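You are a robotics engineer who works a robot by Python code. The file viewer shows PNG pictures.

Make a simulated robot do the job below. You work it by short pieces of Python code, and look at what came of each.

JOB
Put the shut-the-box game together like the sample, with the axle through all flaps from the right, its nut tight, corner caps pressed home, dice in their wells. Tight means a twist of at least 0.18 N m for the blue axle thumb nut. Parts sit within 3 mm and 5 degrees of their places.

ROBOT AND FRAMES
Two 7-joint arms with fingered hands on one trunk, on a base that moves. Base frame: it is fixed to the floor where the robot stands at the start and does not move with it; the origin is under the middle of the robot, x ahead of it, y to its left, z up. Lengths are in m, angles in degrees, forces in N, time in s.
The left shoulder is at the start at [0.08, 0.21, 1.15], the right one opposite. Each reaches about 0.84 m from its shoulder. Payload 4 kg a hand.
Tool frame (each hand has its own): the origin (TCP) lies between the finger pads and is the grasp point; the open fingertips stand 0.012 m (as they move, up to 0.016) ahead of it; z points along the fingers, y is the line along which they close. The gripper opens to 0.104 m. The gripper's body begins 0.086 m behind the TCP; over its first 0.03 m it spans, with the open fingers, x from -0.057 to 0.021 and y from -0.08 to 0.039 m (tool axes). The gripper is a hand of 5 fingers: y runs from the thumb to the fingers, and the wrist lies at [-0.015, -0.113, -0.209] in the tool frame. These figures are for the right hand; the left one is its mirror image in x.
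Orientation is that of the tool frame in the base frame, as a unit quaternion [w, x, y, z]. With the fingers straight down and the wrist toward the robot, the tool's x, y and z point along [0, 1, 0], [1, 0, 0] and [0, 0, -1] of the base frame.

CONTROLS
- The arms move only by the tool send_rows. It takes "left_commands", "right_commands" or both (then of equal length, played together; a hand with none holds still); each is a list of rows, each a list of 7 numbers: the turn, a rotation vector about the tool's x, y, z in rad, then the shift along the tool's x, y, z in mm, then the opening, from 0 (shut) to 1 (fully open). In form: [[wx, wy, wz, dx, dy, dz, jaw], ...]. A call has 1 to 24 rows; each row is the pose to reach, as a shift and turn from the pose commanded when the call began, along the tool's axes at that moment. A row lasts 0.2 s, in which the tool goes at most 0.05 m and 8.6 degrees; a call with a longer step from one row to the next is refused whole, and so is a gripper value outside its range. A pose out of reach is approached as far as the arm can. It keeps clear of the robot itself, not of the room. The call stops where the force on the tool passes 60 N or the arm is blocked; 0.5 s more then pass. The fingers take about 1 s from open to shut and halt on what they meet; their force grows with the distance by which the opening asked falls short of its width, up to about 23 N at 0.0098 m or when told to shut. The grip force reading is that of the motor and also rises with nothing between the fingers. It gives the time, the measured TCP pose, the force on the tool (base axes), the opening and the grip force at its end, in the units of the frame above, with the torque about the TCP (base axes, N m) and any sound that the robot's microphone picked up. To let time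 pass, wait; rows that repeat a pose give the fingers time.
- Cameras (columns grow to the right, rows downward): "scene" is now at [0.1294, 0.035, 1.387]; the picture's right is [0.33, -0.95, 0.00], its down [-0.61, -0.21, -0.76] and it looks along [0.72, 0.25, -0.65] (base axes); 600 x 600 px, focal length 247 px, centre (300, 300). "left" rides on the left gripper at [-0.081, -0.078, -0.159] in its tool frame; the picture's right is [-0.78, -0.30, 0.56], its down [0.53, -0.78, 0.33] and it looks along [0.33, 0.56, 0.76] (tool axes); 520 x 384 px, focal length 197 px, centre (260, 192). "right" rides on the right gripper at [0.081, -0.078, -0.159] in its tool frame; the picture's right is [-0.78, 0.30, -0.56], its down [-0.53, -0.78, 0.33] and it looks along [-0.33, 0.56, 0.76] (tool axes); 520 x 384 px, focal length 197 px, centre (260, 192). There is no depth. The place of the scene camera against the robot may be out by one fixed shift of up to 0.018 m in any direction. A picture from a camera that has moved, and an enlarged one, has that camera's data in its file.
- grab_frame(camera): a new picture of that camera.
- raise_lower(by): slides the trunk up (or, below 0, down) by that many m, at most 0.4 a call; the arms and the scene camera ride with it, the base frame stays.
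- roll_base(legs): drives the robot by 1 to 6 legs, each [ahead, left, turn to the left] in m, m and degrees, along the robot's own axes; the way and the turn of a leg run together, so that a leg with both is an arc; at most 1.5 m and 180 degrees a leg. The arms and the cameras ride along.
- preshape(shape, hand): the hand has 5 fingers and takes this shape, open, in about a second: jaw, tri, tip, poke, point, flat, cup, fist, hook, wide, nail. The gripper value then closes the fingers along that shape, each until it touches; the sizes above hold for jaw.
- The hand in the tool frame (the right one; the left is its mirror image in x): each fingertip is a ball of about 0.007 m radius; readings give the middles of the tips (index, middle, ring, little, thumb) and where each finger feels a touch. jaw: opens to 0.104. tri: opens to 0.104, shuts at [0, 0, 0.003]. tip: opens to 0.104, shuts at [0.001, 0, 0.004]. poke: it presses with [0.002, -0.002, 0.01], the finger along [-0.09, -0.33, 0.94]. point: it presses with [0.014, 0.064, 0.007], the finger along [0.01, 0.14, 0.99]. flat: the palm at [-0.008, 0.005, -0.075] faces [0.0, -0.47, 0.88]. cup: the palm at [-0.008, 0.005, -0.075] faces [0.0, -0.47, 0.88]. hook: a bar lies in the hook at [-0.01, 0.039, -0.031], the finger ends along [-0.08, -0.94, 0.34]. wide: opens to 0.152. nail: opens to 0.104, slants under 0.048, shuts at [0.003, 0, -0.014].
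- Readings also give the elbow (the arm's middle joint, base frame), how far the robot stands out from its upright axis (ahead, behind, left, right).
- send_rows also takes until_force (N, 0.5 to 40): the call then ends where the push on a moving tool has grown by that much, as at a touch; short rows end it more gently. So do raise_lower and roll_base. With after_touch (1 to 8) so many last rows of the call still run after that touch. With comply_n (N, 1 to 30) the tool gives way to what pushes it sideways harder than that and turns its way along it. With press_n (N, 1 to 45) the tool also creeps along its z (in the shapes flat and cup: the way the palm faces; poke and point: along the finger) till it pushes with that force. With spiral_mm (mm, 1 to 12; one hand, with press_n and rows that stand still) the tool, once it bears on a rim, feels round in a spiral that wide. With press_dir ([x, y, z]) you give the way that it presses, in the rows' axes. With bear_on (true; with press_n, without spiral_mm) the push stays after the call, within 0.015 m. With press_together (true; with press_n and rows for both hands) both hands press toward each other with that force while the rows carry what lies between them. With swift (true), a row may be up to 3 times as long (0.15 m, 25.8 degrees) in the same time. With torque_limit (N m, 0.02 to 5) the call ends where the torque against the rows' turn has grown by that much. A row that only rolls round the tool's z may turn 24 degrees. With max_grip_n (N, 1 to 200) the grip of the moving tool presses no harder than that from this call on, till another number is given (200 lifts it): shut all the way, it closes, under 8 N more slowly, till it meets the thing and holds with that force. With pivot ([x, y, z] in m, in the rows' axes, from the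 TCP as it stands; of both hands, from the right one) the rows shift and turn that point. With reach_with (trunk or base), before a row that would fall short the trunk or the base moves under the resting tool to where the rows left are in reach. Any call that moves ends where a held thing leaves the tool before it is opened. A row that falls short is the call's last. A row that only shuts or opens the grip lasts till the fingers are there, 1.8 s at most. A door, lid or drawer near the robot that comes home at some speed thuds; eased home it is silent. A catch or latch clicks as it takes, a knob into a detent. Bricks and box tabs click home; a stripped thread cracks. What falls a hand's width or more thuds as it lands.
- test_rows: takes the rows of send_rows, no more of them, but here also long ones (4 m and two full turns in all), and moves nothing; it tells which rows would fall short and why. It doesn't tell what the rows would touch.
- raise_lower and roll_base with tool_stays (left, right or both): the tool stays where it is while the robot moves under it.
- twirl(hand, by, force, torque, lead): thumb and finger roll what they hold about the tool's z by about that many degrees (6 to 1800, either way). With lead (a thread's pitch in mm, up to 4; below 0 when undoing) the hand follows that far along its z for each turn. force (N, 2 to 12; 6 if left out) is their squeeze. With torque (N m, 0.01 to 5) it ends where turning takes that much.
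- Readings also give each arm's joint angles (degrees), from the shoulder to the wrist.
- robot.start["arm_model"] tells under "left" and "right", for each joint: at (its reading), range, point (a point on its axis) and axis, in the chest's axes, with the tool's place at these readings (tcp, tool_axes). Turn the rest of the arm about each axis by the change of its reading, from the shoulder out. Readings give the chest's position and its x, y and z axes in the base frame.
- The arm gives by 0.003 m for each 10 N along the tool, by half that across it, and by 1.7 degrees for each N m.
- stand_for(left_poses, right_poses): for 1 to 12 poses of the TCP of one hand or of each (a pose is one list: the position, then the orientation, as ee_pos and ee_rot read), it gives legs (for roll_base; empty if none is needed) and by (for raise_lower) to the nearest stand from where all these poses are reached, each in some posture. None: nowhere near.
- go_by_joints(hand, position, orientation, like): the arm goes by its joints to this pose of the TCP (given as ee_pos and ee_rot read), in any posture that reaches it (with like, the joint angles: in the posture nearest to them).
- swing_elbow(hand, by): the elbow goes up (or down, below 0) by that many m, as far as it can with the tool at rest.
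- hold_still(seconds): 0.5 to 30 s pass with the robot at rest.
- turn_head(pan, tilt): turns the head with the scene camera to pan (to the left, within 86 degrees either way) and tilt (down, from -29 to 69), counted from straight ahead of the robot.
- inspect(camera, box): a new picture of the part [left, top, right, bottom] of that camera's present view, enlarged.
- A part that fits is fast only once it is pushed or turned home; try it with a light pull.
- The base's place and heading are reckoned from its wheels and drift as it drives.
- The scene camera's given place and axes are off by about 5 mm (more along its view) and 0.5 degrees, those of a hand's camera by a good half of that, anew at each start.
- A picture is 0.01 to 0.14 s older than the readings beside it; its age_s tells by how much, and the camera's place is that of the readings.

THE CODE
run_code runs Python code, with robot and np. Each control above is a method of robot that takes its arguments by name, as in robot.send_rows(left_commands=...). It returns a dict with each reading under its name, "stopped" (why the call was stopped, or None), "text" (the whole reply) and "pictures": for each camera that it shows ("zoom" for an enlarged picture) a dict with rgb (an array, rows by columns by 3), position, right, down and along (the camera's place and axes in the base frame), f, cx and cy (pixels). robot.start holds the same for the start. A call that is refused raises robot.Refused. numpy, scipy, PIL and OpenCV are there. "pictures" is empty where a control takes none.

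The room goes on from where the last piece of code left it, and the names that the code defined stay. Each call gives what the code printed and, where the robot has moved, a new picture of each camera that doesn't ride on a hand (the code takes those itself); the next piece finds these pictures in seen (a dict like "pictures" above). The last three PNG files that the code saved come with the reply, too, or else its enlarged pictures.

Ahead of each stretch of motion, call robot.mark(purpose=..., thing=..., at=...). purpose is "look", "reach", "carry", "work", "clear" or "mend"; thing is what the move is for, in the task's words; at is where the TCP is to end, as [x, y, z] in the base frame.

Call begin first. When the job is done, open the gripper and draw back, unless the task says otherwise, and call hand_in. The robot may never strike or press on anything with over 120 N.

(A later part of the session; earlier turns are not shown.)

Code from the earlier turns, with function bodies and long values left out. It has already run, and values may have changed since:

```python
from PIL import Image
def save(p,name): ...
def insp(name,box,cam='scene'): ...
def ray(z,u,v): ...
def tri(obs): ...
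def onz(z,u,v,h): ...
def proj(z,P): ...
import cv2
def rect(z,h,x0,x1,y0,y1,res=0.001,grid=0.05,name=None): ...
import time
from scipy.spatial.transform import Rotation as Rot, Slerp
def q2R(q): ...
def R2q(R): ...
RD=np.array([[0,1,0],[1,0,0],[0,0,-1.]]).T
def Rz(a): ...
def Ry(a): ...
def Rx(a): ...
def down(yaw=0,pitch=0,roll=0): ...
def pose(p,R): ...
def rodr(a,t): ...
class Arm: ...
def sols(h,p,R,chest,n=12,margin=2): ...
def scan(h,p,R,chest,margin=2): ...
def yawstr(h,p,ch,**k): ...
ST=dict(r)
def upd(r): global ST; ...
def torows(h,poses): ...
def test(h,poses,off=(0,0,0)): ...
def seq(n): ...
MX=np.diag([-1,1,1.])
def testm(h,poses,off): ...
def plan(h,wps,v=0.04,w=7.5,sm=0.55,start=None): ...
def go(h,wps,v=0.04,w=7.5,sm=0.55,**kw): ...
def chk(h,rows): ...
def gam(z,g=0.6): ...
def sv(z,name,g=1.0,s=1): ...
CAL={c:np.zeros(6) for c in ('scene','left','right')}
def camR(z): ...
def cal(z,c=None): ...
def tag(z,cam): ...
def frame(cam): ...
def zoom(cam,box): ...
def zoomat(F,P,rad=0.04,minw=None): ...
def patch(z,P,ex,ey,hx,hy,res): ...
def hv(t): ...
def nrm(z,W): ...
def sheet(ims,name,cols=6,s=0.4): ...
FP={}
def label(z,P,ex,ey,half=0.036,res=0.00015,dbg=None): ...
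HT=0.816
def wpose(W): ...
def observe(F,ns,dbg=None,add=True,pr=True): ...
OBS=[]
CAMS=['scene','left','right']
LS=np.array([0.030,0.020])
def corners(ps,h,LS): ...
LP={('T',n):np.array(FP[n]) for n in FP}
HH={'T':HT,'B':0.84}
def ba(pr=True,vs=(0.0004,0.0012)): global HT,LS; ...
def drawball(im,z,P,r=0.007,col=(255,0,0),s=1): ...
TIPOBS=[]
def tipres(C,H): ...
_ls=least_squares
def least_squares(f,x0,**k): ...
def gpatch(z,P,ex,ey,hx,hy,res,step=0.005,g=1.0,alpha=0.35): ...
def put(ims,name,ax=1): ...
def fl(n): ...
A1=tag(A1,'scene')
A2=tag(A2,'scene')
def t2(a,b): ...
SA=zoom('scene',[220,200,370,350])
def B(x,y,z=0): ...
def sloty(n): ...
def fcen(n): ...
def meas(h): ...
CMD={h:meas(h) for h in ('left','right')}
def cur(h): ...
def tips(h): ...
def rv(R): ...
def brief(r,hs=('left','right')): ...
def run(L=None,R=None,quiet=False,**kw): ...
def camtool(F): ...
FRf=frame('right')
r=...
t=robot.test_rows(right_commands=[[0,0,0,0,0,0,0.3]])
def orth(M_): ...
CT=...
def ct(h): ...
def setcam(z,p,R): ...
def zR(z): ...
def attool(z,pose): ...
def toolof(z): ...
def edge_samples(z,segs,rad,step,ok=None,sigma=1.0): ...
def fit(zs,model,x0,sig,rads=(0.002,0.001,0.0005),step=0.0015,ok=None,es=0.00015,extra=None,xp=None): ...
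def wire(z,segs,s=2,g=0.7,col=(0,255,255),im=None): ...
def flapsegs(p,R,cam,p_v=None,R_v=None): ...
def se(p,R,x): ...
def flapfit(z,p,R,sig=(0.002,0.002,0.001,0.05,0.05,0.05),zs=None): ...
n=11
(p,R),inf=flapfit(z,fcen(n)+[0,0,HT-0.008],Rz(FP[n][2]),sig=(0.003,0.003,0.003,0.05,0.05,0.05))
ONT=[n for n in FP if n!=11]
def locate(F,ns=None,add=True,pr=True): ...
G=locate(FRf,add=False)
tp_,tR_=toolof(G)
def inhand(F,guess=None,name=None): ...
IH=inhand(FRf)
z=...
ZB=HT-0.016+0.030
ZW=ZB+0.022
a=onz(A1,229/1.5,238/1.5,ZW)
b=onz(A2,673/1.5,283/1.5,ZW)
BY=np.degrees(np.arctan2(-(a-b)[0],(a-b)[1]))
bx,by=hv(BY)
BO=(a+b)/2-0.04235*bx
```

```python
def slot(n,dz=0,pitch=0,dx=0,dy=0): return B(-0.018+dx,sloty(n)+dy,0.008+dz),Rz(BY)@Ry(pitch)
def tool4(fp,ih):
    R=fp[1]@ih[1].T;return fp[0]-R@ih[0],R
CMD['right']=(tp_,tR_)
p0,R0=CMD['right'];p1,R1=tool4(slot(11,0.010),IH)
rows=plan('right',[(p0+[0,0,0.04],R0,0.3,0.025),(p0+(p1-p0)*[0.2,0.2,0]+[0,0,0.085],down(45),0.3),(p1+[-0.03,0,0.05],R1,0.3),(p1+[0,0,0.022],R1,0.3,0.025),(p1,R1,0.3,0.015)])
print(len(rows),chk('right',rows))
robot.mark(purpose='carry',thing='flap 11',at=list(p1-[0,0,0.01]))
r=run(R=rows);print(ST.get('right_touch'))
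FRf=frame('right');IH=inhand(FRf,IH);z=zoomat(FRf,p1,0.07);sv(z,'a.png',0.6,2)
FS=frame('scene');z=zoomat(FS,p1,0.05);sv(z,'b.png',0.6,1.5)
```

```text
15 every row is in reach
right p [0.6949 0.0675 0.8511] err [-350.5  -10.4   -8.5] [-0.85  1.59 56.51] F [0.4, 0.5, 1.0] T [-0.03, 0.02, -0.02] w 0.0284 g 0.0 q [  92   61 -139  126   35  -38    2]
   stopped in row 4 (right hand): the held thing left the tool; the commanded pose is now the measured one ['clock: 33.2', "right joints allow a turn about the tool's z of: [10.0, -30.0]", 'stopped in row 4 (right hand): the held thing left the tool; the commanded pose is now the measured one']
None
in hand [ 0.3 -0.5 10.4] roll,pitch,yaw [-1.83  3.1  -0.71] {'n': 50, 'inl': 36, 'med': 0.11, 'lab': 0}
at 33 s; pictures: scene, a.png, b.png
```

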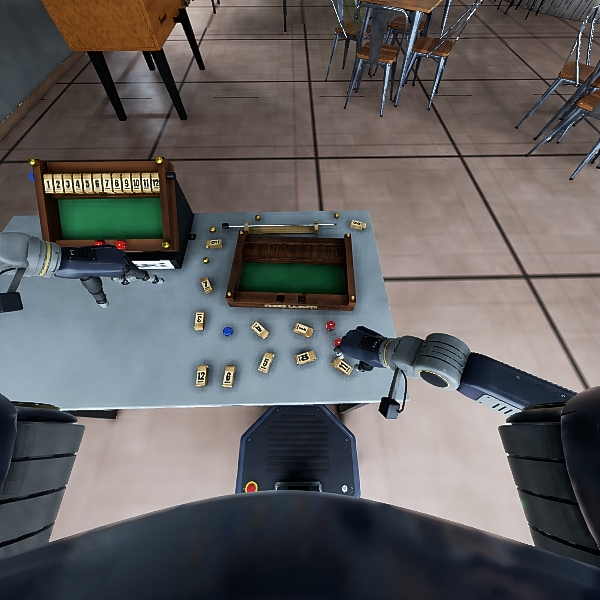

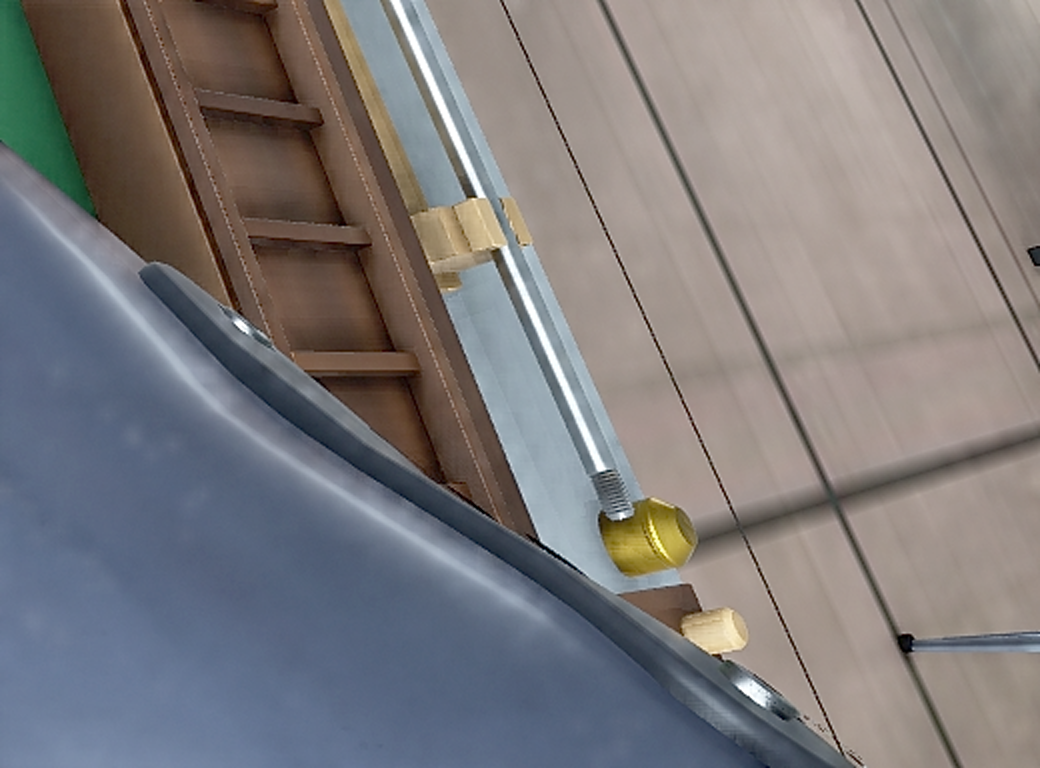

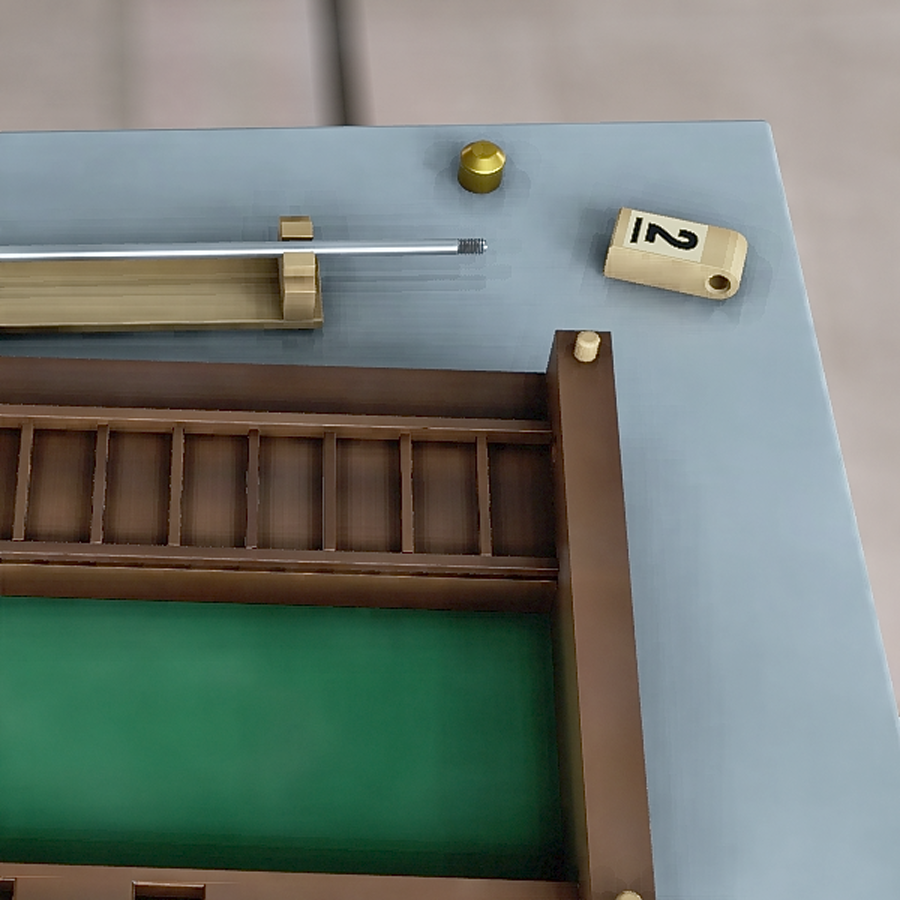

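```python
FS=frame('scene');FRf=frame('right');FLf=frame('left')
P=onz(FS,343,367,HT);FP[11]=np.r_[P[:2],54];del LP[('T',11)]
old=[o for o in OBS if o['id']==('T',11)]
LP[('T',-11)]=np.array([0.6824,0.0623,53.8]);FP[-11]=LP[('T',-11)].copy()
for o in old: o['id']=('T',-11)
o=observe(FS,[11],add=False);FP[11]=o[11];LP[('T',11)]=FP[11].copy();print(FP[11])
ONT=[n for n in range(1,13)]
observe(FS,ONT,pr=False);observe(FRf,ONT)
ims=[];TZ2={}
for h,F in (('right',FRf),('left',FLf)):
    print(h,camtool(F)[0],ct(h)[0],ST[h+'_fingertips'])
    for k in (0,4):
        P=tips(h)[k];z=attool(zoomat(F,P,0.018,minw=30),meas(h));TZ2[(h,k)]=z
        im=z['rgb'].copy();drawball(im,z,P)
        c=proj(z,P);im=cv2.getRectSubPix(im,(380,380),(float(c[0]),float(c[1])));ims.append(im)
sheet(ims,'a.png',4,0.8)
```

```text
scene 11 d [-0.04 -3.26 -3.52] len 30.0 wid 20.5 e 0.23 
[ 0.6896  0.074  50.4798]
right 1 d [ 1.37 -1.37  0.08] len 29.9 wid 20.0 e 0.72 
right 3 d [ 1.51 -2.17  0.05] len 30.0 wid 20.0 e 0.71 
right 4 d [ 1.4 -1.7 -0. ] len 30.0 wid 19.9 e 0.12 
right 5 d [ 1.61 -1.77  0.04] len 29.8 wid 20.0 e 0.16 
right 6 d [ 1.74 -2.16  0.1 ] len 29.8 wid 19.9 e 0.09 
right 8 d [ 1.29 -0.79 -0.08] len 29.9 wid 19.9 e 0.07 
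right 9 d [ 1.48  1.89 -0.13] len 23.3 wid 20.0 e 1.34 BAD
right 10 d [ 1.49 -1.37 -0.15] len 29.8 wid 19.9 e 0.25 
right 11 d [ 1.49 -0.46 -0.03] len 29.9 wid 19.9 e 0.06 
right [ 0.0803 -0.0769 -0.1637] [ 0.0814 -0.0776 -0.1637] [[-0.0004, 0.022, 0.0044], [-0.0087, -0.0036, -0.0505], [-0.0255, -0.0067, -0.058], [-0.0373, -0.0076, -0.064], [0.0006, -0.0234, 0.0026]]
left [-0.0812 -0.0773 -0.1563] [-0.0822 -0.0766 -0.157 ] [[-0.0006, 0.0586, 0.0022], [0.0098, -0.0038, -0.0474], [0.0252, -0.0073, -0.0547], [0.0372, -0.0079, -0.0608], [0.0, -0.0597, 0.0019]]
at 33 s; pictures: a.png
```

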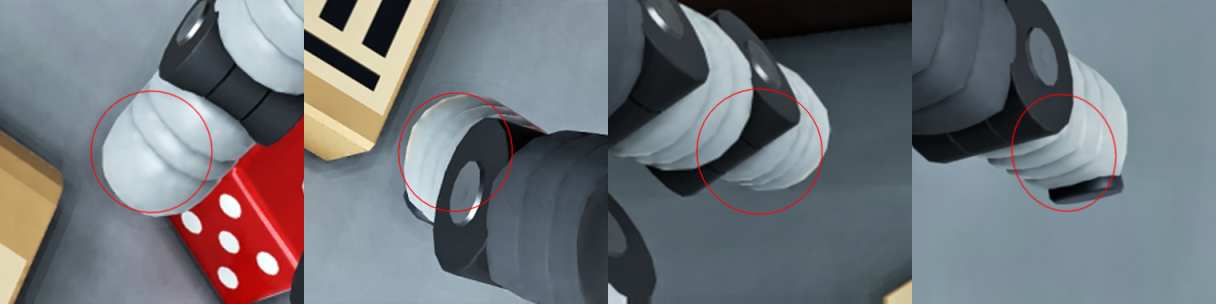

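```python
TIPOBS=[t for t in TIPOBS if t[0]==0]
for (h,k),(du,dv) in {('right',0):(6,9),('right',4):(6,8),('left',0):(12,-21),('left',4):(9,-13)}.items():
    z=TZ2[(h,k)];uv=proj(z,tips(h)[k])+np.array([du,dv])/0.8
    TIPOBS.append((CAMS.index(h),CT[h][0],CT[h][1],np.array(ST[h+'_fingertips'][k]),(uv-[z['cx'],z['cy']])/z['f']))
def tipres(C,H):
    out=[]
    for k,p0,R0,P,xy in TIPOBS:
        q=(P-p0-R0@C[k,:3])@(R0@Rot.from_rotvec(C[k,3:]).as_matrix());out.append((q[:2]/q[2]-xy)*q[2]/(0.002 if k==0 else 0.0008))
    return np.concatenate(out)
EXTRA=[tipres]
ba(vs=(0.001,0.002))
cal(FRf);G=locate(FRf,add=False);tv=toolof(G);print(tv[0],meas('right')[0],rv(tv[1]@meas('right')[1].T))
def blend(a,b,w=0.5): return a[0]*(1-w)+b[0]*w,Rot.from_rotvec(w*Rot.from_matrix(b[1]@a[1].T).as_rotvec()).as_matrix()@a[1]
CMD['right']=tv
c=fcen(11);R=down(FP[11][2]);zt=HT-0.016
robot.mark(purpose='mend',thing='flap 11',at=list(c+[0,0,zt+0.011]))
r=go('right',[(c+[0,0,0.845],R,0.62),(c+[0,0,zt+0.015],R,0.62,0.02)])
rows=[(c+[0,0,zt+0.015-0.001*i],R,0.62) for i in range(1,9)]
r=run(R=rows,until_force=2.5);print(ST['right_fingertips'],ST.get('right_touch'))
FRf=frame('right');G=locate(FRf);print(toolof(G)[0],toolof(FRf)[0]);sv(zoomat(FRf,c+[0,0,0.81],0.05),'a.png',1,2)
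```

```text
scene [ 5.6 -9.  10.8] [ 0.21  0.15 -0.1 ] sd [1.1 0.9 1.3] [0.08 0.1  0.11]
left [0.5 1.  2.1] [ 0.12 -0.06  0.17] sd [0.6 0.7 1.2] [0.12 0.11 0.12]
right [ 1.9 -2.8 -3.2] [-0.04 -0.07  0.17] sd [0.6 0.7 1.3] [0.08 0.07 0.1 ]
H {'T': np.float64(0.8165), 'B': np.float64(0.84)} sd [50.   1.3] LS [30.0468 20.0407] rms 0.31 views 7 view corr max mm/deg 0.96 0.092
locate 8 [-1.1  0.6  0.6] [0.01 0.07 0.03] rms 0.28
[0.695  0.0681 0.8516] [0.6949 0.0675 0.8511] [-0.0245  0.0456  0.0039]
right p [0.6935 0.0793 0.814 ] err [-0.4 -0.6 -1.5] [-0.07  0.15 -0.35] F [0.2, 0.1, 0.5] T [0.01, -0.02, 0.02] w 0.0656 g 0.0 q [  91   55 -146  121   22  -36   12]
   None ['clock: 34.7', "right joints allow a turn about the tool's z of: [0.0, -30.0]"]
right p [0.6934 0.0784 0.811 ] err [-0.5 -1.5  3.5] [-0.07  0.15 -0.35] F [0.0, -0.9, 0.5] T [0.03, 0.01, 0.01] w 0.0632 g 0.0 q [  91   55 -146  120   22  -36   11]
   stopped in row 6 (right hand): the force on the tool changed by as much as was asked; the commanded pose now lies on the row's line, as far along as the tool got ['clock: 36.4', "right joints allow a turn about the tool's z of: [0.0, -30.0]", "stopped in row 6 (right hand): the force on the tool changed by as much as was asked; the commanded pose now lies on the row's line, as far along as the tool got"]
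[[-0.0001, 0.039, 0.0031], [-0.0087, -0.0043, -0.047], [-0.0249, -0.0072, -0.0555], [-0.0358, -0.0088, -0.0617], [-0.0001, -0.04, 0.0033]] None
locate 6 [-0.1  0.2  0.7] [ 0.15  0.03 -0.01] rms 0.34
[0.6937 0.0795 0.8121] [0.6939 0.0789 0.8115]
at 36 s; pictures: scene, a.png
```

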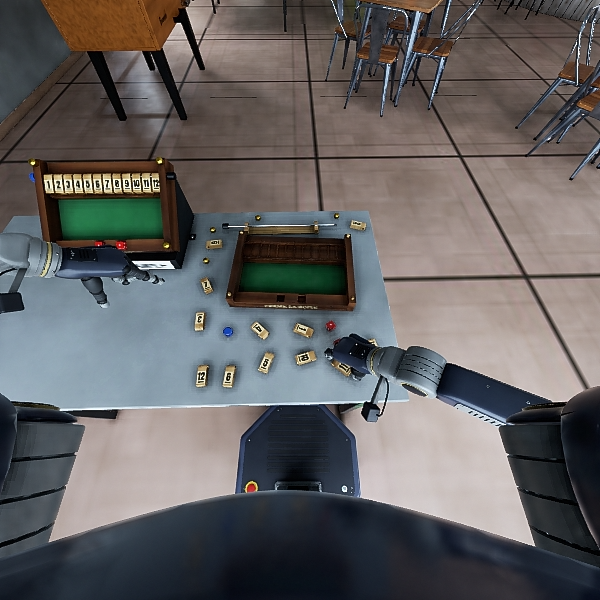

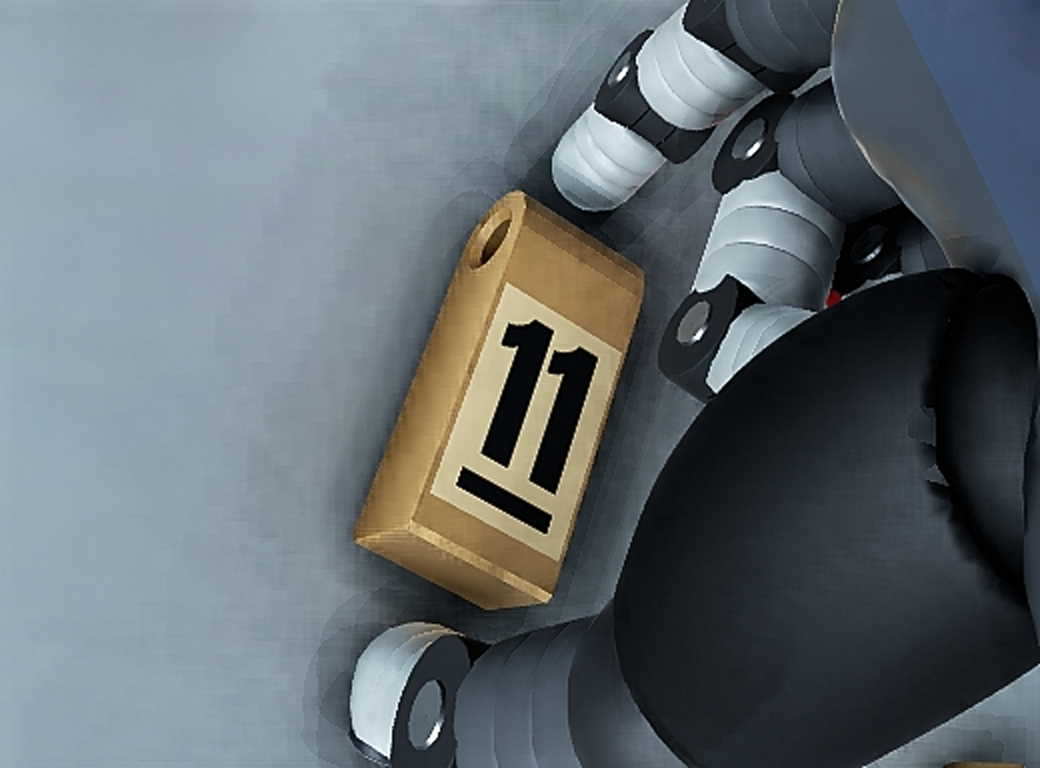

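```python
CMD['right']=toolof(G)
tp=fcen(11)+[0,0,CMD['right'][0][2]+0.0018];R=down(FP[11][2])
r=run(R=[(tp,R,0.58),(tp,R,0.58),(tp,R,0.3)],max_grip_n=6);print(ST['right_fingertips'])
FRf=frame('right');G=locate(FRf,[n for n in ONT if n!=11]);print(toolof(G)[0],tp)
IH=inhand(FRf,(np.array([0,0,0.005]),RD.T),'a.png')
```

```text
right p [0.6931 0.0796 0.8126] err [-0.8 -0.3 -1.3] [-0.15 -0.07  0.02] F [0.6, 0.1, -0.6] T [-0.01, 0.0, -0.01] w 0.0467 g 6.0 q [  91   55 -146  120   22  -36   11]
   None ['clock: 38.1', 'left_mean force: [0.02, 0.17, -0.04]', 'right_mean force: [-0.08, -0.1, -0.06]', 'right_touch: [[-0.0009, 0.0233, 0.0054], -, -, -, [0.0001, -0.0288, 0.0035]]', "right joints allow a turn about the tool's z of: [0.0, -30.0]"]
[[-0.0001, 0.0292, 0.0042], [-0.0091, -0.0042, -0.052], [-0.0242, -0.0071, -0.0604], [-0.0364, -0.0076, -0.066], [0.0008, -0.0337, 0.0024]]
locate 5 [-0.5  0.2  0.3] [ 0.02  0.03 -0.03] rms 0.23
[0.6942 0.0795 0.8139] [0.6939 0.0799 0.8139]
in hand [-0.2 -1.   6.4] roll,pitch,yaw [-0.28 -0.72  0.77] {'n': 142, 'inl': 118, 'med': 0.055, 'lab': 1}
at 38 s; pictures: scene, a.png
```

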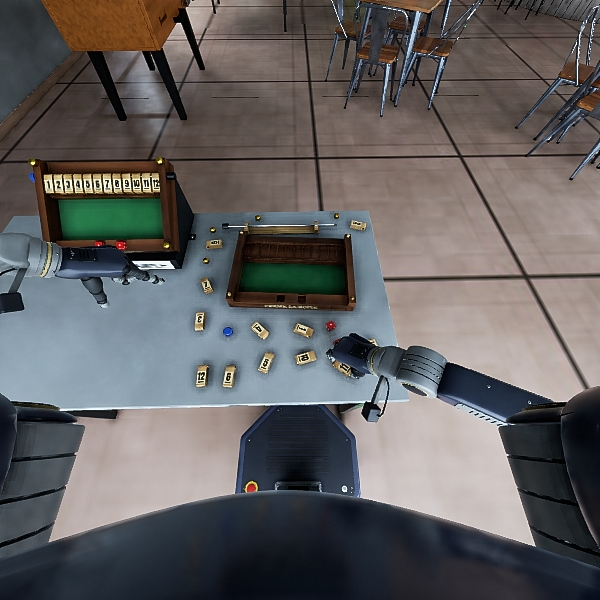

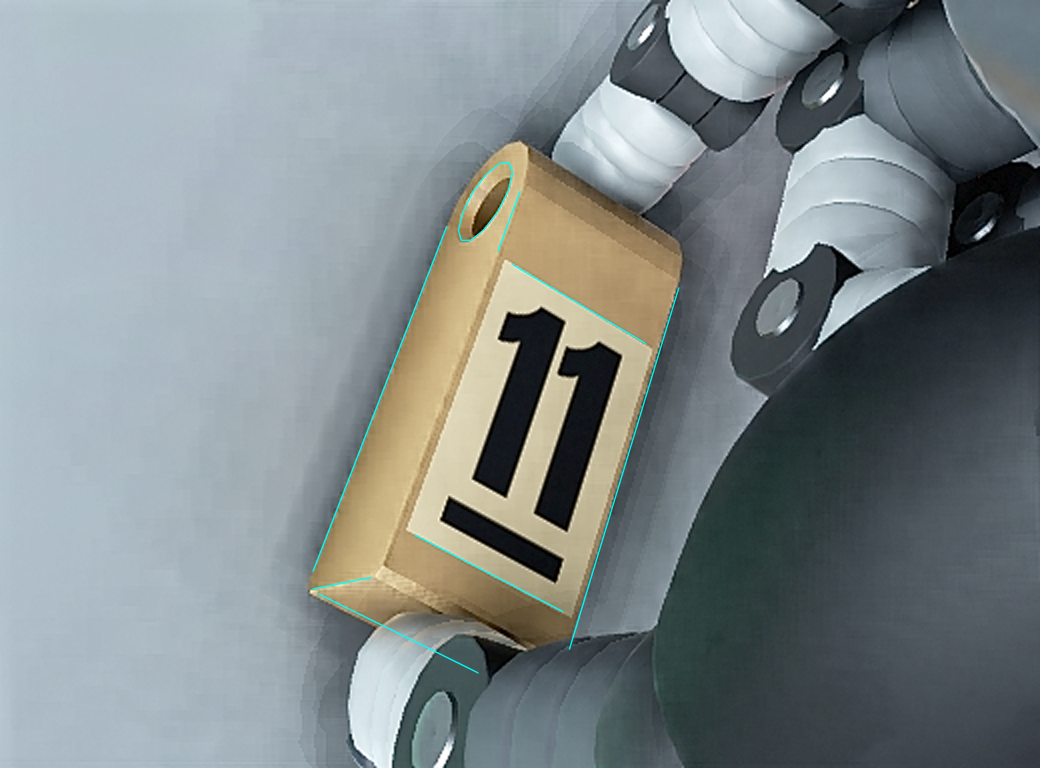

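```python
FS=frame('scene');GS=locate(FS,[n for n in ONT if n!=11],add=False)
def like(z,G): return setcam(z,G['position'],zR(G))
ZB=HT-0.016+0.030;ZW=ZB+0.022
z1=like(zoom('scene',[230,215,290,275]),GS);z2=like(zoom('scene',[300,215,360,275]),GS)
for z in (A1,A2): cal(z)
a=onz(A1,229/1.5,238/1.5,ZW);b=onz(A2,673/1.5,283/1.5,ZW)
BY=np.degrees(np.arctan2(-(a-b)[0],(a-b)[1]));bx,by=hv(BY);BO=(a+b)/2-0.04235*bx;BO[2]=ZB;print(BY,np.linalg.norm(a-b),BO)
CMD['right']=toolof(G)
p0,R0=CMD['right'];p1,R1=tool4(slot(11,0.013),IH)
rows=plan('right',[(p0+[0,0,0.04],R0,0.3,0.02),(p0+(p1-p0)*[0.2,0.2,0]+[0,0,0.085],down(42),0.3),(p1+[-0.03,0,0.05],R1,0.3),(p1+[0,0,0.022],R1,0.3,0.025),(p1,R1,0.3,0.015)])
print(len(rows),chk('right',rows))
robot.mark(purpose='carry',thing='flap 11',at=list(p1-[0,0,0.01]))
r=run(R=rows)
FRf=frame('right');IH=inhand(FRf,IH);z=zoomat(FRf,p1,0.07);sv(z,'a.png',0.6,2)
FS=frame('scene');z=zoomat(FS,p1,0.05);sv(z,'b.png',0.6,1.5)
```

```text
locate 10 [ 0.   0.3 -0. ] [ 0.04 -0.01  0.02] rms 0.23
-3.0681813902658575 0.3202607155472396 [1.0707 0.1986 0.8305]
15 every row is in reach
right p [1.0465 0.0807 0.8555] err [-0.9  1.8 -2.4] [-0.06  0.02  0.03] F [0.0, 0.2, -0.2] T [0.02, 0.03, 0.03] w 0.0466 g 5.7 q [ 24  53 -75  68  23 -62  50]
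   None ['clock: 41.6', 'right_touch: [[0.0002, 0.0242, 0.0045], -, -, -, [0.0005, -0.0286, 0.0024]]', "right joints allow a turn about the tool's z of: [80.0, -90.0]"]
in hand [-2.9  1.1 10.9] roll,pitch,yaw [-2.98  4.71 -1.18] {'n': 68, 'inl': 53, 'med': 0.055, 'lab': 1}
at 42 s; pictures: scene, a.png, b.png
```

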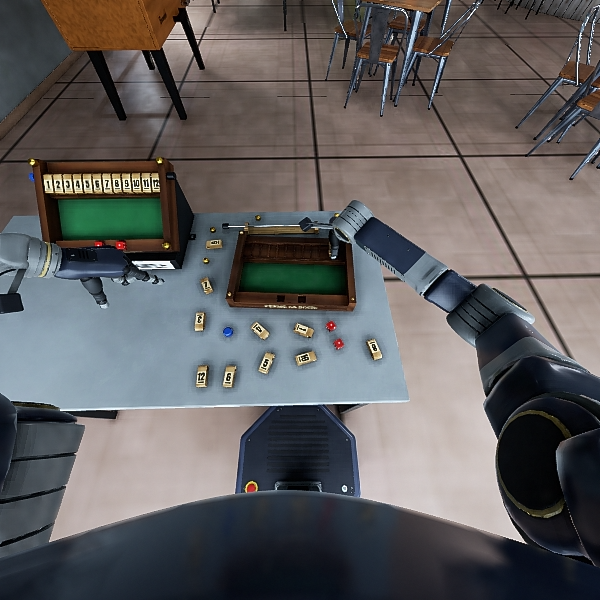

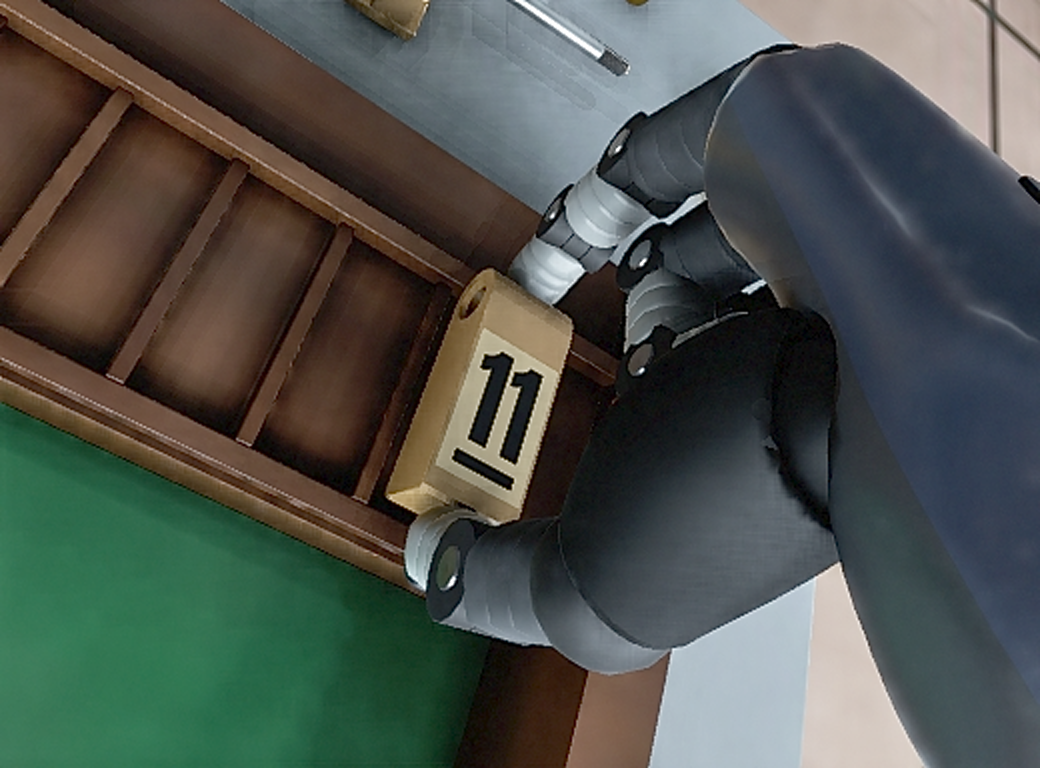

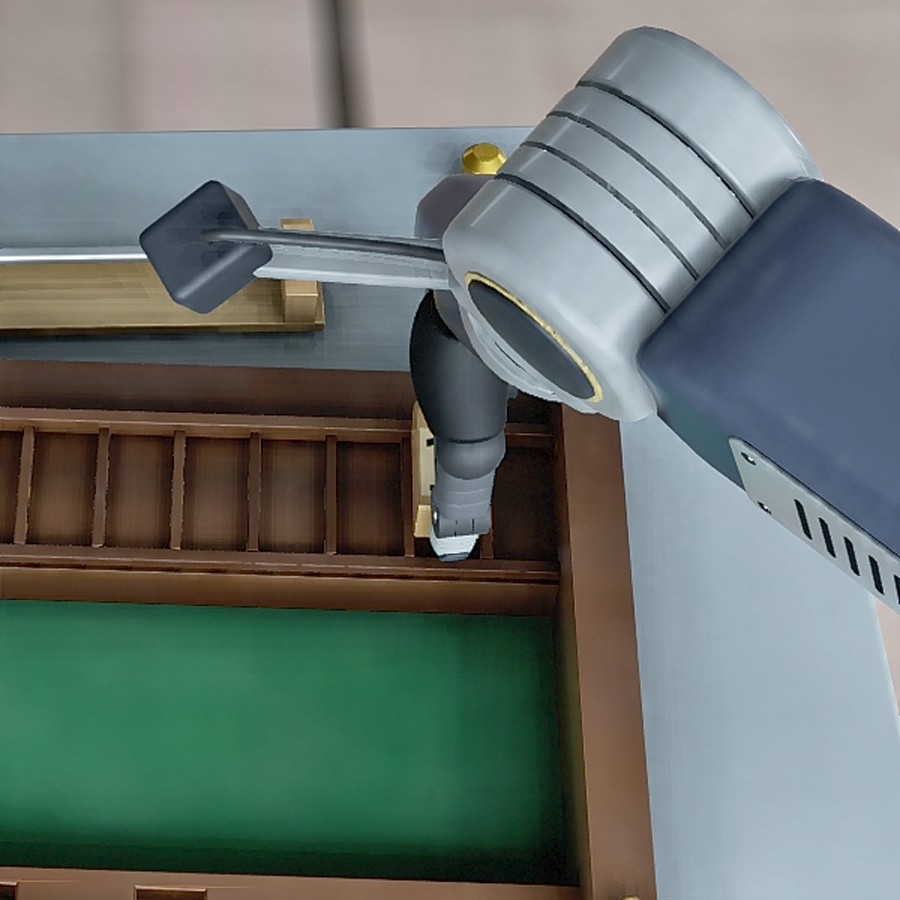

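```python
IH0=(np.array([-0.0002,-0.001,0.0064]),RD.T@Rot.from_rotvec(np.radians([-0.28,-0.72,0.77])).as_matrix())
tp_,tR_=toolof(FRf);z=zoomat(FRf,tp_+tR_@IH0[0],0.04)
i1=wire(z,flapsegs(tp_+tR_@IH[0],tR_@IH[1],z['position']));i2=wire(z,flapsegs(tp_+tR_@IH0[0],tR_@IH0[1],z['position']))
dbg=[];p,R=tp_+tR_@IH0[0],tR_@IH0[1];o=label(z,p+R@[-0.006,0,0.008],R[:,0],R[:,1],dbg=dbg)
put([i1[100:700,250:750],i2[100:700,250:750],dbg[0]],'a.png')
```

```text
at 42 s; pictures: a.png
```

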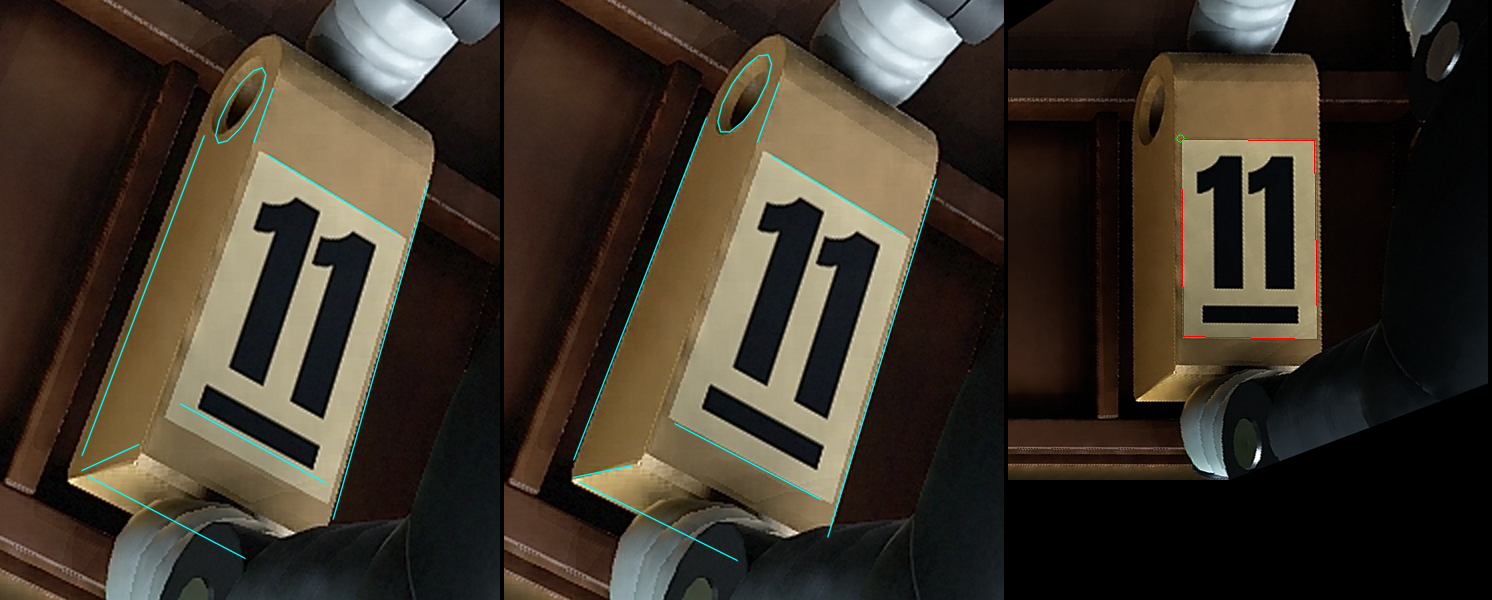

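```python
def flapsegs(p,R,cam,p_v=None,R_v=None):
    c=(R if R_v is None else R_v).T@(cam-(p if p_v is None else p_v));t=0.0081;L0,L1=-0.021,0.009
    E=[((L0,-0.009,t),(L0,0.009,t)),((L1,-0.009,t),(L1,0.009,t))]
    u0,u1,uw=-0.0187,-0.01625,0.00705
    E+=[((u0,-0.0065,t),(u0,0.0065,t)),((u1,-0.0065,t),(u1,0.0065,t)),((u0+.0003,uw,t),(u1-.0003,uw,t)),((u0+.0003,-uw,t),(u1-.0003,-uw,t))]
    s=1 if c[1]>0 else -1
    E+=[((-0.024,-0.011*s,0.008),(0.017,-0.011*s,0.008))]
    if abs(c[1])>0.03:
        E+=[((-0.024,0.011*s,-0.008),(0.017,0.011*s,-0.008)),((-0.026,0.011*s,-0.0065),(-0.026,0.011*s,0.0065))]
        a=np.radians(np.arange(0,361,30));pts=[(0.018+0.005*np.cos(b),0.011*s,0.005*np.sin(b)) for b in a];E+=list(zip(pts[:-1],pts[1:]))
    if c[0]<-0.05: E+=[((-0.026,0.0105*s,-0.007),(-0.026,0.004*s,-0.007))]
    return [(p+R@np.array(a),p+R@np.array(b)) for a,b in E]
def flapfit(z,p,R,sig=(0.002,0.002,0.001,0.05,0.05,0.05),zs=None):
    zs=[z] if zs is None else zs;starts=[np.zeros(6)];sig=np.array(sig)
    o=label(zs[0],p+R@[-0.006,0,0.008],R[:,0],R[:,1])
    if o is not None:
        W=o[0];d=W[0]+W[1]-W[2]-W[3];a=np.arctan2(d@R[:,1],d@R[:,0]);Rn=Rot.from_rotvec(a*R[:,2]).as_matrix()@R
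        starts.append(np.r_[W.mean(0)-Rn@[-0.006,0,0.008]-p,a*R[:,2]])
    best=None
    for x0 in starts:
        pv,Rv=se(p,R,x0)
        x,inf=fit(zs,lambda x,z,xv=None:flapsegs(*se(p,R,x),z['position'],pv,Rv),x0,sig,rads=(0.001,0.0007,0.0004,0.0004),step=0.0008,xp=np.zeros(6),es=0.0001)
        if best is None or inf['inl']>best[1]['inl']: best=(x,inf)
    best[1]['lab']=len(starts)-1
    return se(p,R,best[0]),best[1]
IH=inhand(FRf,IH0)
BP=dict(pitch=0.02695,rib=0.004,zr=0.004,xf=-0.0445,xb=0.0085,zb=0.007,rw=0.005,xl=-0.0505,zf=-0.018,xr=0.042,yi=0.160,yo=0.1795,zw=0.022,xfr=-0.2065)
def boxsegs(p,R,cam,bp=None,full=True):
    b=BP if bp is None else bp;E=[];P=b['pitch'];yi=b['yi']
    for k in range(-5,6):
        for s in (-1,1): E.append(((b['xf']+0.003,k*P+s*b['rib']/2,b['zr']),(b['xb']-0.002,k*P+s*b['rib']/2,b['zr'])))
    for x,z in ((b['xf'],b['zr']),(b['xf']-b['rw'],b['zr']),(b['xb'],b['zb']),(b['xb']+b['rw'],b['zb']),(b['xl'],b['zf']),(b['xr'],0)):
        for y0 in (-0.15,-0.05,0.05): E.append(((x,y0,z),(x,y0+0.1,z)))
    for s in (-1,1):
        for y in (yi,b['yo']):
            for x0,x1 in ((-0.2,-0.1),(-0.1,0.025)): E.append(((x0,s*y,b['zw']),(x1,s*y,b['zw'])))
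        E.append(((b['xr'],s*(yi+0.001),b['zw']),(b['xr'],s*(b['yo']-0.001),b['zw'])))
        E.append(((b['xfr'],s*(yi+0.001),b['zw']),(b['xfr'],s*(b['yo']-0.001),b['zw'])))
    E=np.array(E)@R.T+p
    return [(a,b_) for a,b_ in E]
def notHand(z,P,c):
    r=z['rgb'];v=r[int(c[1])-2:int(c[1])+3,int(c[0])-2:int(c[0])+3].reshape(-1,3).astype(float)
    return np.mean((v[:,0]>1.25*v[:,2]+2)&(v[:,0]>1.3*v[:,1]))>0.15
def boxviews(F,cents,rad):
    out=[]
    for c in cents:
        z=zoomat(F,B(*c),rad)
        if z is not None: out.append(like(z,F))
    return out
def boxfit(zs,sig=(0.002,0.002,0.002,0.003,0.003,0.004),rads=(0.002,0.0012,0.0007,0.0005),step=0.003):
    p,R=BO.copy(),Rz(BY)
    x,inf=fit(zs,lambda x,z,xv=None:boxsegs(*se(p,R,x),z['position']),np.zeros(6),sig,rads=rads,step=step,ok=notHand)
    return se(p,R,x),x,inf
t=time.time()
GS=locate(FS,[n for n in ONT if n!=11],add=False)
zsS=boxviews(GS,[(-0.01,0.14,0.01),(-0.01,0,0),(-0.01,-0.14,0.01),(-0.16,0.16,0.02),(-0.16,-0.16,0.02)],0.06)
bS,x,inf=boxfit(zsS);print(x[:3]*1000,np.degrees(x[3:]),inf,time.time()-t)
zsR=boxviews(FRf,[(-0.018,-0.08,0),(-0.018,-0.01,0),(-0.018,0.06,0)],0.045)
bR,x,inf=boxfit(zsR);print(x[:3]*1000,np.degrees(x[3:]),inf)
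Image.fromarray(wire(zsR[0],boxsegs(*bR,None),g=0.55)).save('a.png');Image.fromarray(wire(zsS[0],boxsegs(*bS,None),g=0.55,s=1.6)).save('b.png')
```

```text
in hand [-0.4 -0.9  6.9] roll,pitch,yaw [-1.38  0.37  0.67] {'n': 220, 'inl': 206, 'med': 0.025, 'lab': 1}
locate 10 [0.1 0.3 0.1] [0.03 0.   0.03] rms 0.25
[-0.7663  0.7273  1.3209] [-0.048  -0.4197 -0.1101] {'n': 2498, 'inl': 1339, 'med': 0.185, 'sd': array([0.0001, 0.    , 0.0001, 0.0004, 0.0005, 0.0003])} 26.961162328720093
[-0.9379  1.1117 -0.4079] [-0.0016 -0.4461 -0.0309] {'n': 540, 'inl': 425, 'med': 0.077, 'sd': array([0.    , 0.    , 0.0001, 0.0009, 0.0014, 0.0006])}
at 42 s; pictures: a.png, b.png
```

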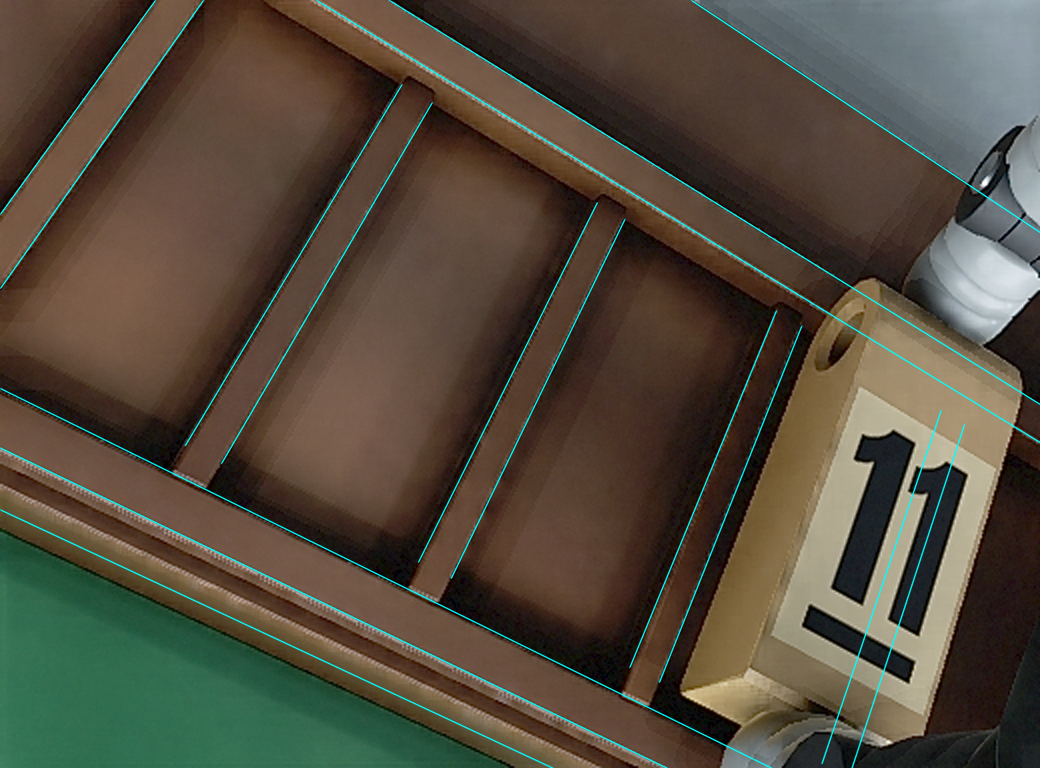

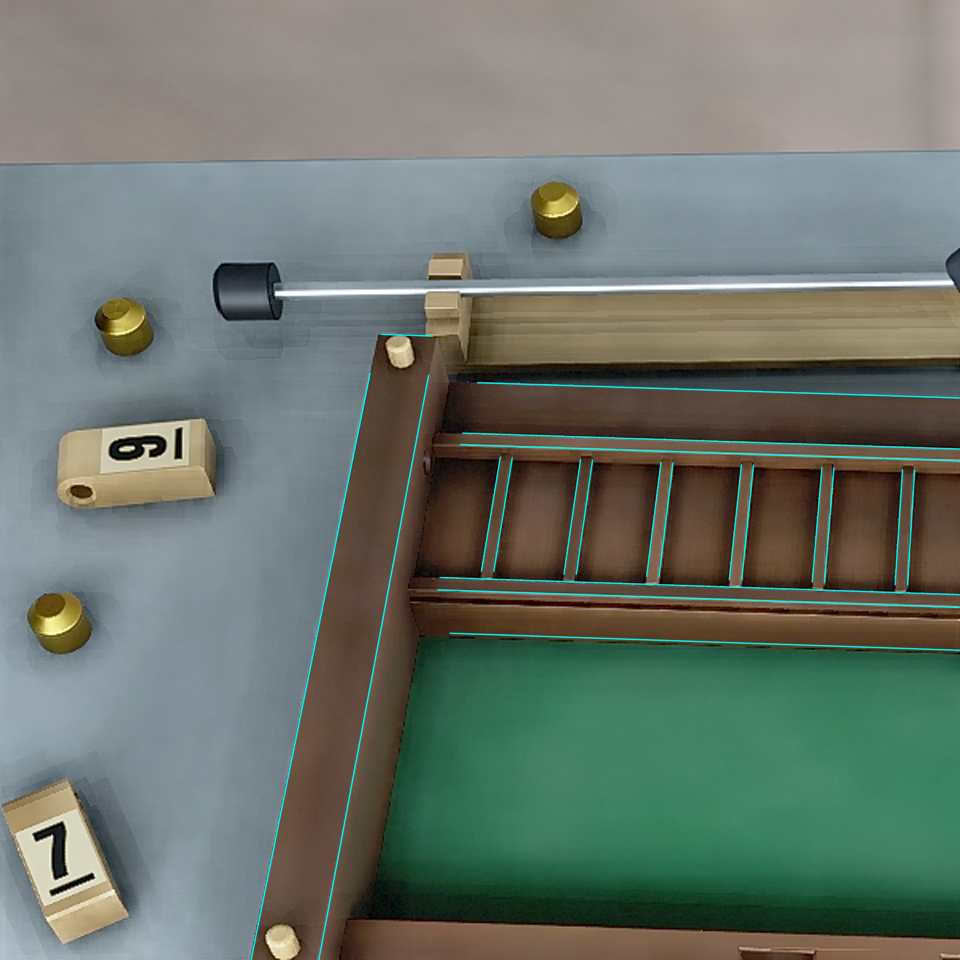

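```python
FLf=frame('left');GL=locate(FLf,[n for n in ONT if n!=11],add=False)
zsL=boxviews(GL,[(-0.018,0.08,0),(-0.018,-0.02,0),(-0.16,0.16,0.02),(-0.16,-0.16,0.02)],0.06)
zsR=boxviews(FRf,[(-0.018,-0.08,0),(-0.018,-0.01,0),(-0.018,0.06,0),(-0.018,0.14,0.01),(-0.1,-0.17,0.02),(-0.15,0.16,0.02)],0.045)
keys=['pitch','rib','zr','xf','xb','zb','rw','xl','zf','xr','yi','yo','zw','xfr']
BP['xl']=-0.0522;b0=np.array([BP[k] for k in keys]);p_,R_=BO.copy(),Rz(BY)
def mdl(x,z,xv=None):
    bp=dict(zip(keys,b0+x[12:]));p,R=se(p_,R_,x[:6])
    if z['cam']=='right': p,R=se(p,R,x[6:12])
    return boxsegs(p,R,None,bp)
sig=np.r_[0.002,0.002,0.0007,0.0005,0.0005,0.004,[0.002]*3,[0.003]*3,0.0002,0.0003,0.0003,0.0004,0.0004,0.0007,0.0003,0.002,0.001,0.001,0.001,0.001,0.001,0.002]
t=time.time();x,inf=fit(zsS+zsL+zsR,mdl,np.zeros(len(sig)),sig,rads=(0.002,0.0012,0.0007,0.0005),step=0.005,ok=notHand)
print(time.time()-t,x[:3]*1000,np.degrees(x[3:6]),x[6:9]*1000,np.degrees(x[9:12]),inf['n'],inf['inl'],inf['med'])
print({k:(round(v*1000,2),round(s*1000,2)) for k,v,s in zip(keys,b0+x[12:],inf['sd'][12:])})
Image.fromarray(wire(zsR[0],mdl(x,zsR[0]),g=0.55)).save('a.png');Image.fromarray(wire(zsS[3],mdl(x,zsS[3]),g=0.55,s=1.6)).save('b.png');Image.fromarray(wire(zsL[0],mdl(x,zsL[0]),g=0.55)).save('c.png')
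```

```text
locate 8 [-0.3  1.7 -0.1] [0.09 0.06 0.1 ] rms 0.41
20.873263597488403 [ 0.552   0.8682 -0.2246] [ 0.0097 -0.0034 -0.0394] [-1.6108  0.3329 -0.4325] [-0.013  -0.0279  0.0183] 2904 2277 0.069
{'pitch': (np.float64(26.99), np.float64(0.01)), 'rib': (np.float64(3.87), np.float64(0.03)), 'zr': (np.float64(3.78), np.float64(0.15)), 'xf': (np.float64(-44.69), np.float64(0.27)), 'xb': (np.float64(8.59), np.float64(0.28)), 'zb': (np.float64(7.36), np.float64(0.18)), 'rw': (np.float64(4.63), np.float64(0.03)), 'xl': (np.float64(-51.75), np.float64(0.28)), 'zf': (np.float64(-18.82), np.float64(0.17)), 'xr': (np.float64(42.65), np.float64(0.3)), 'yi': (np.float64(160.19), np.float64(0.03)), 'yo': (np.float64(179.94), np.float64(0.03)), 'zw': (np.float64(21.68), np.float64(0.16)), 'xfr': (np.float64(-206.6), np.float64(0.29))}
at 42 s; pictures: a.png, b.png, c.png
```

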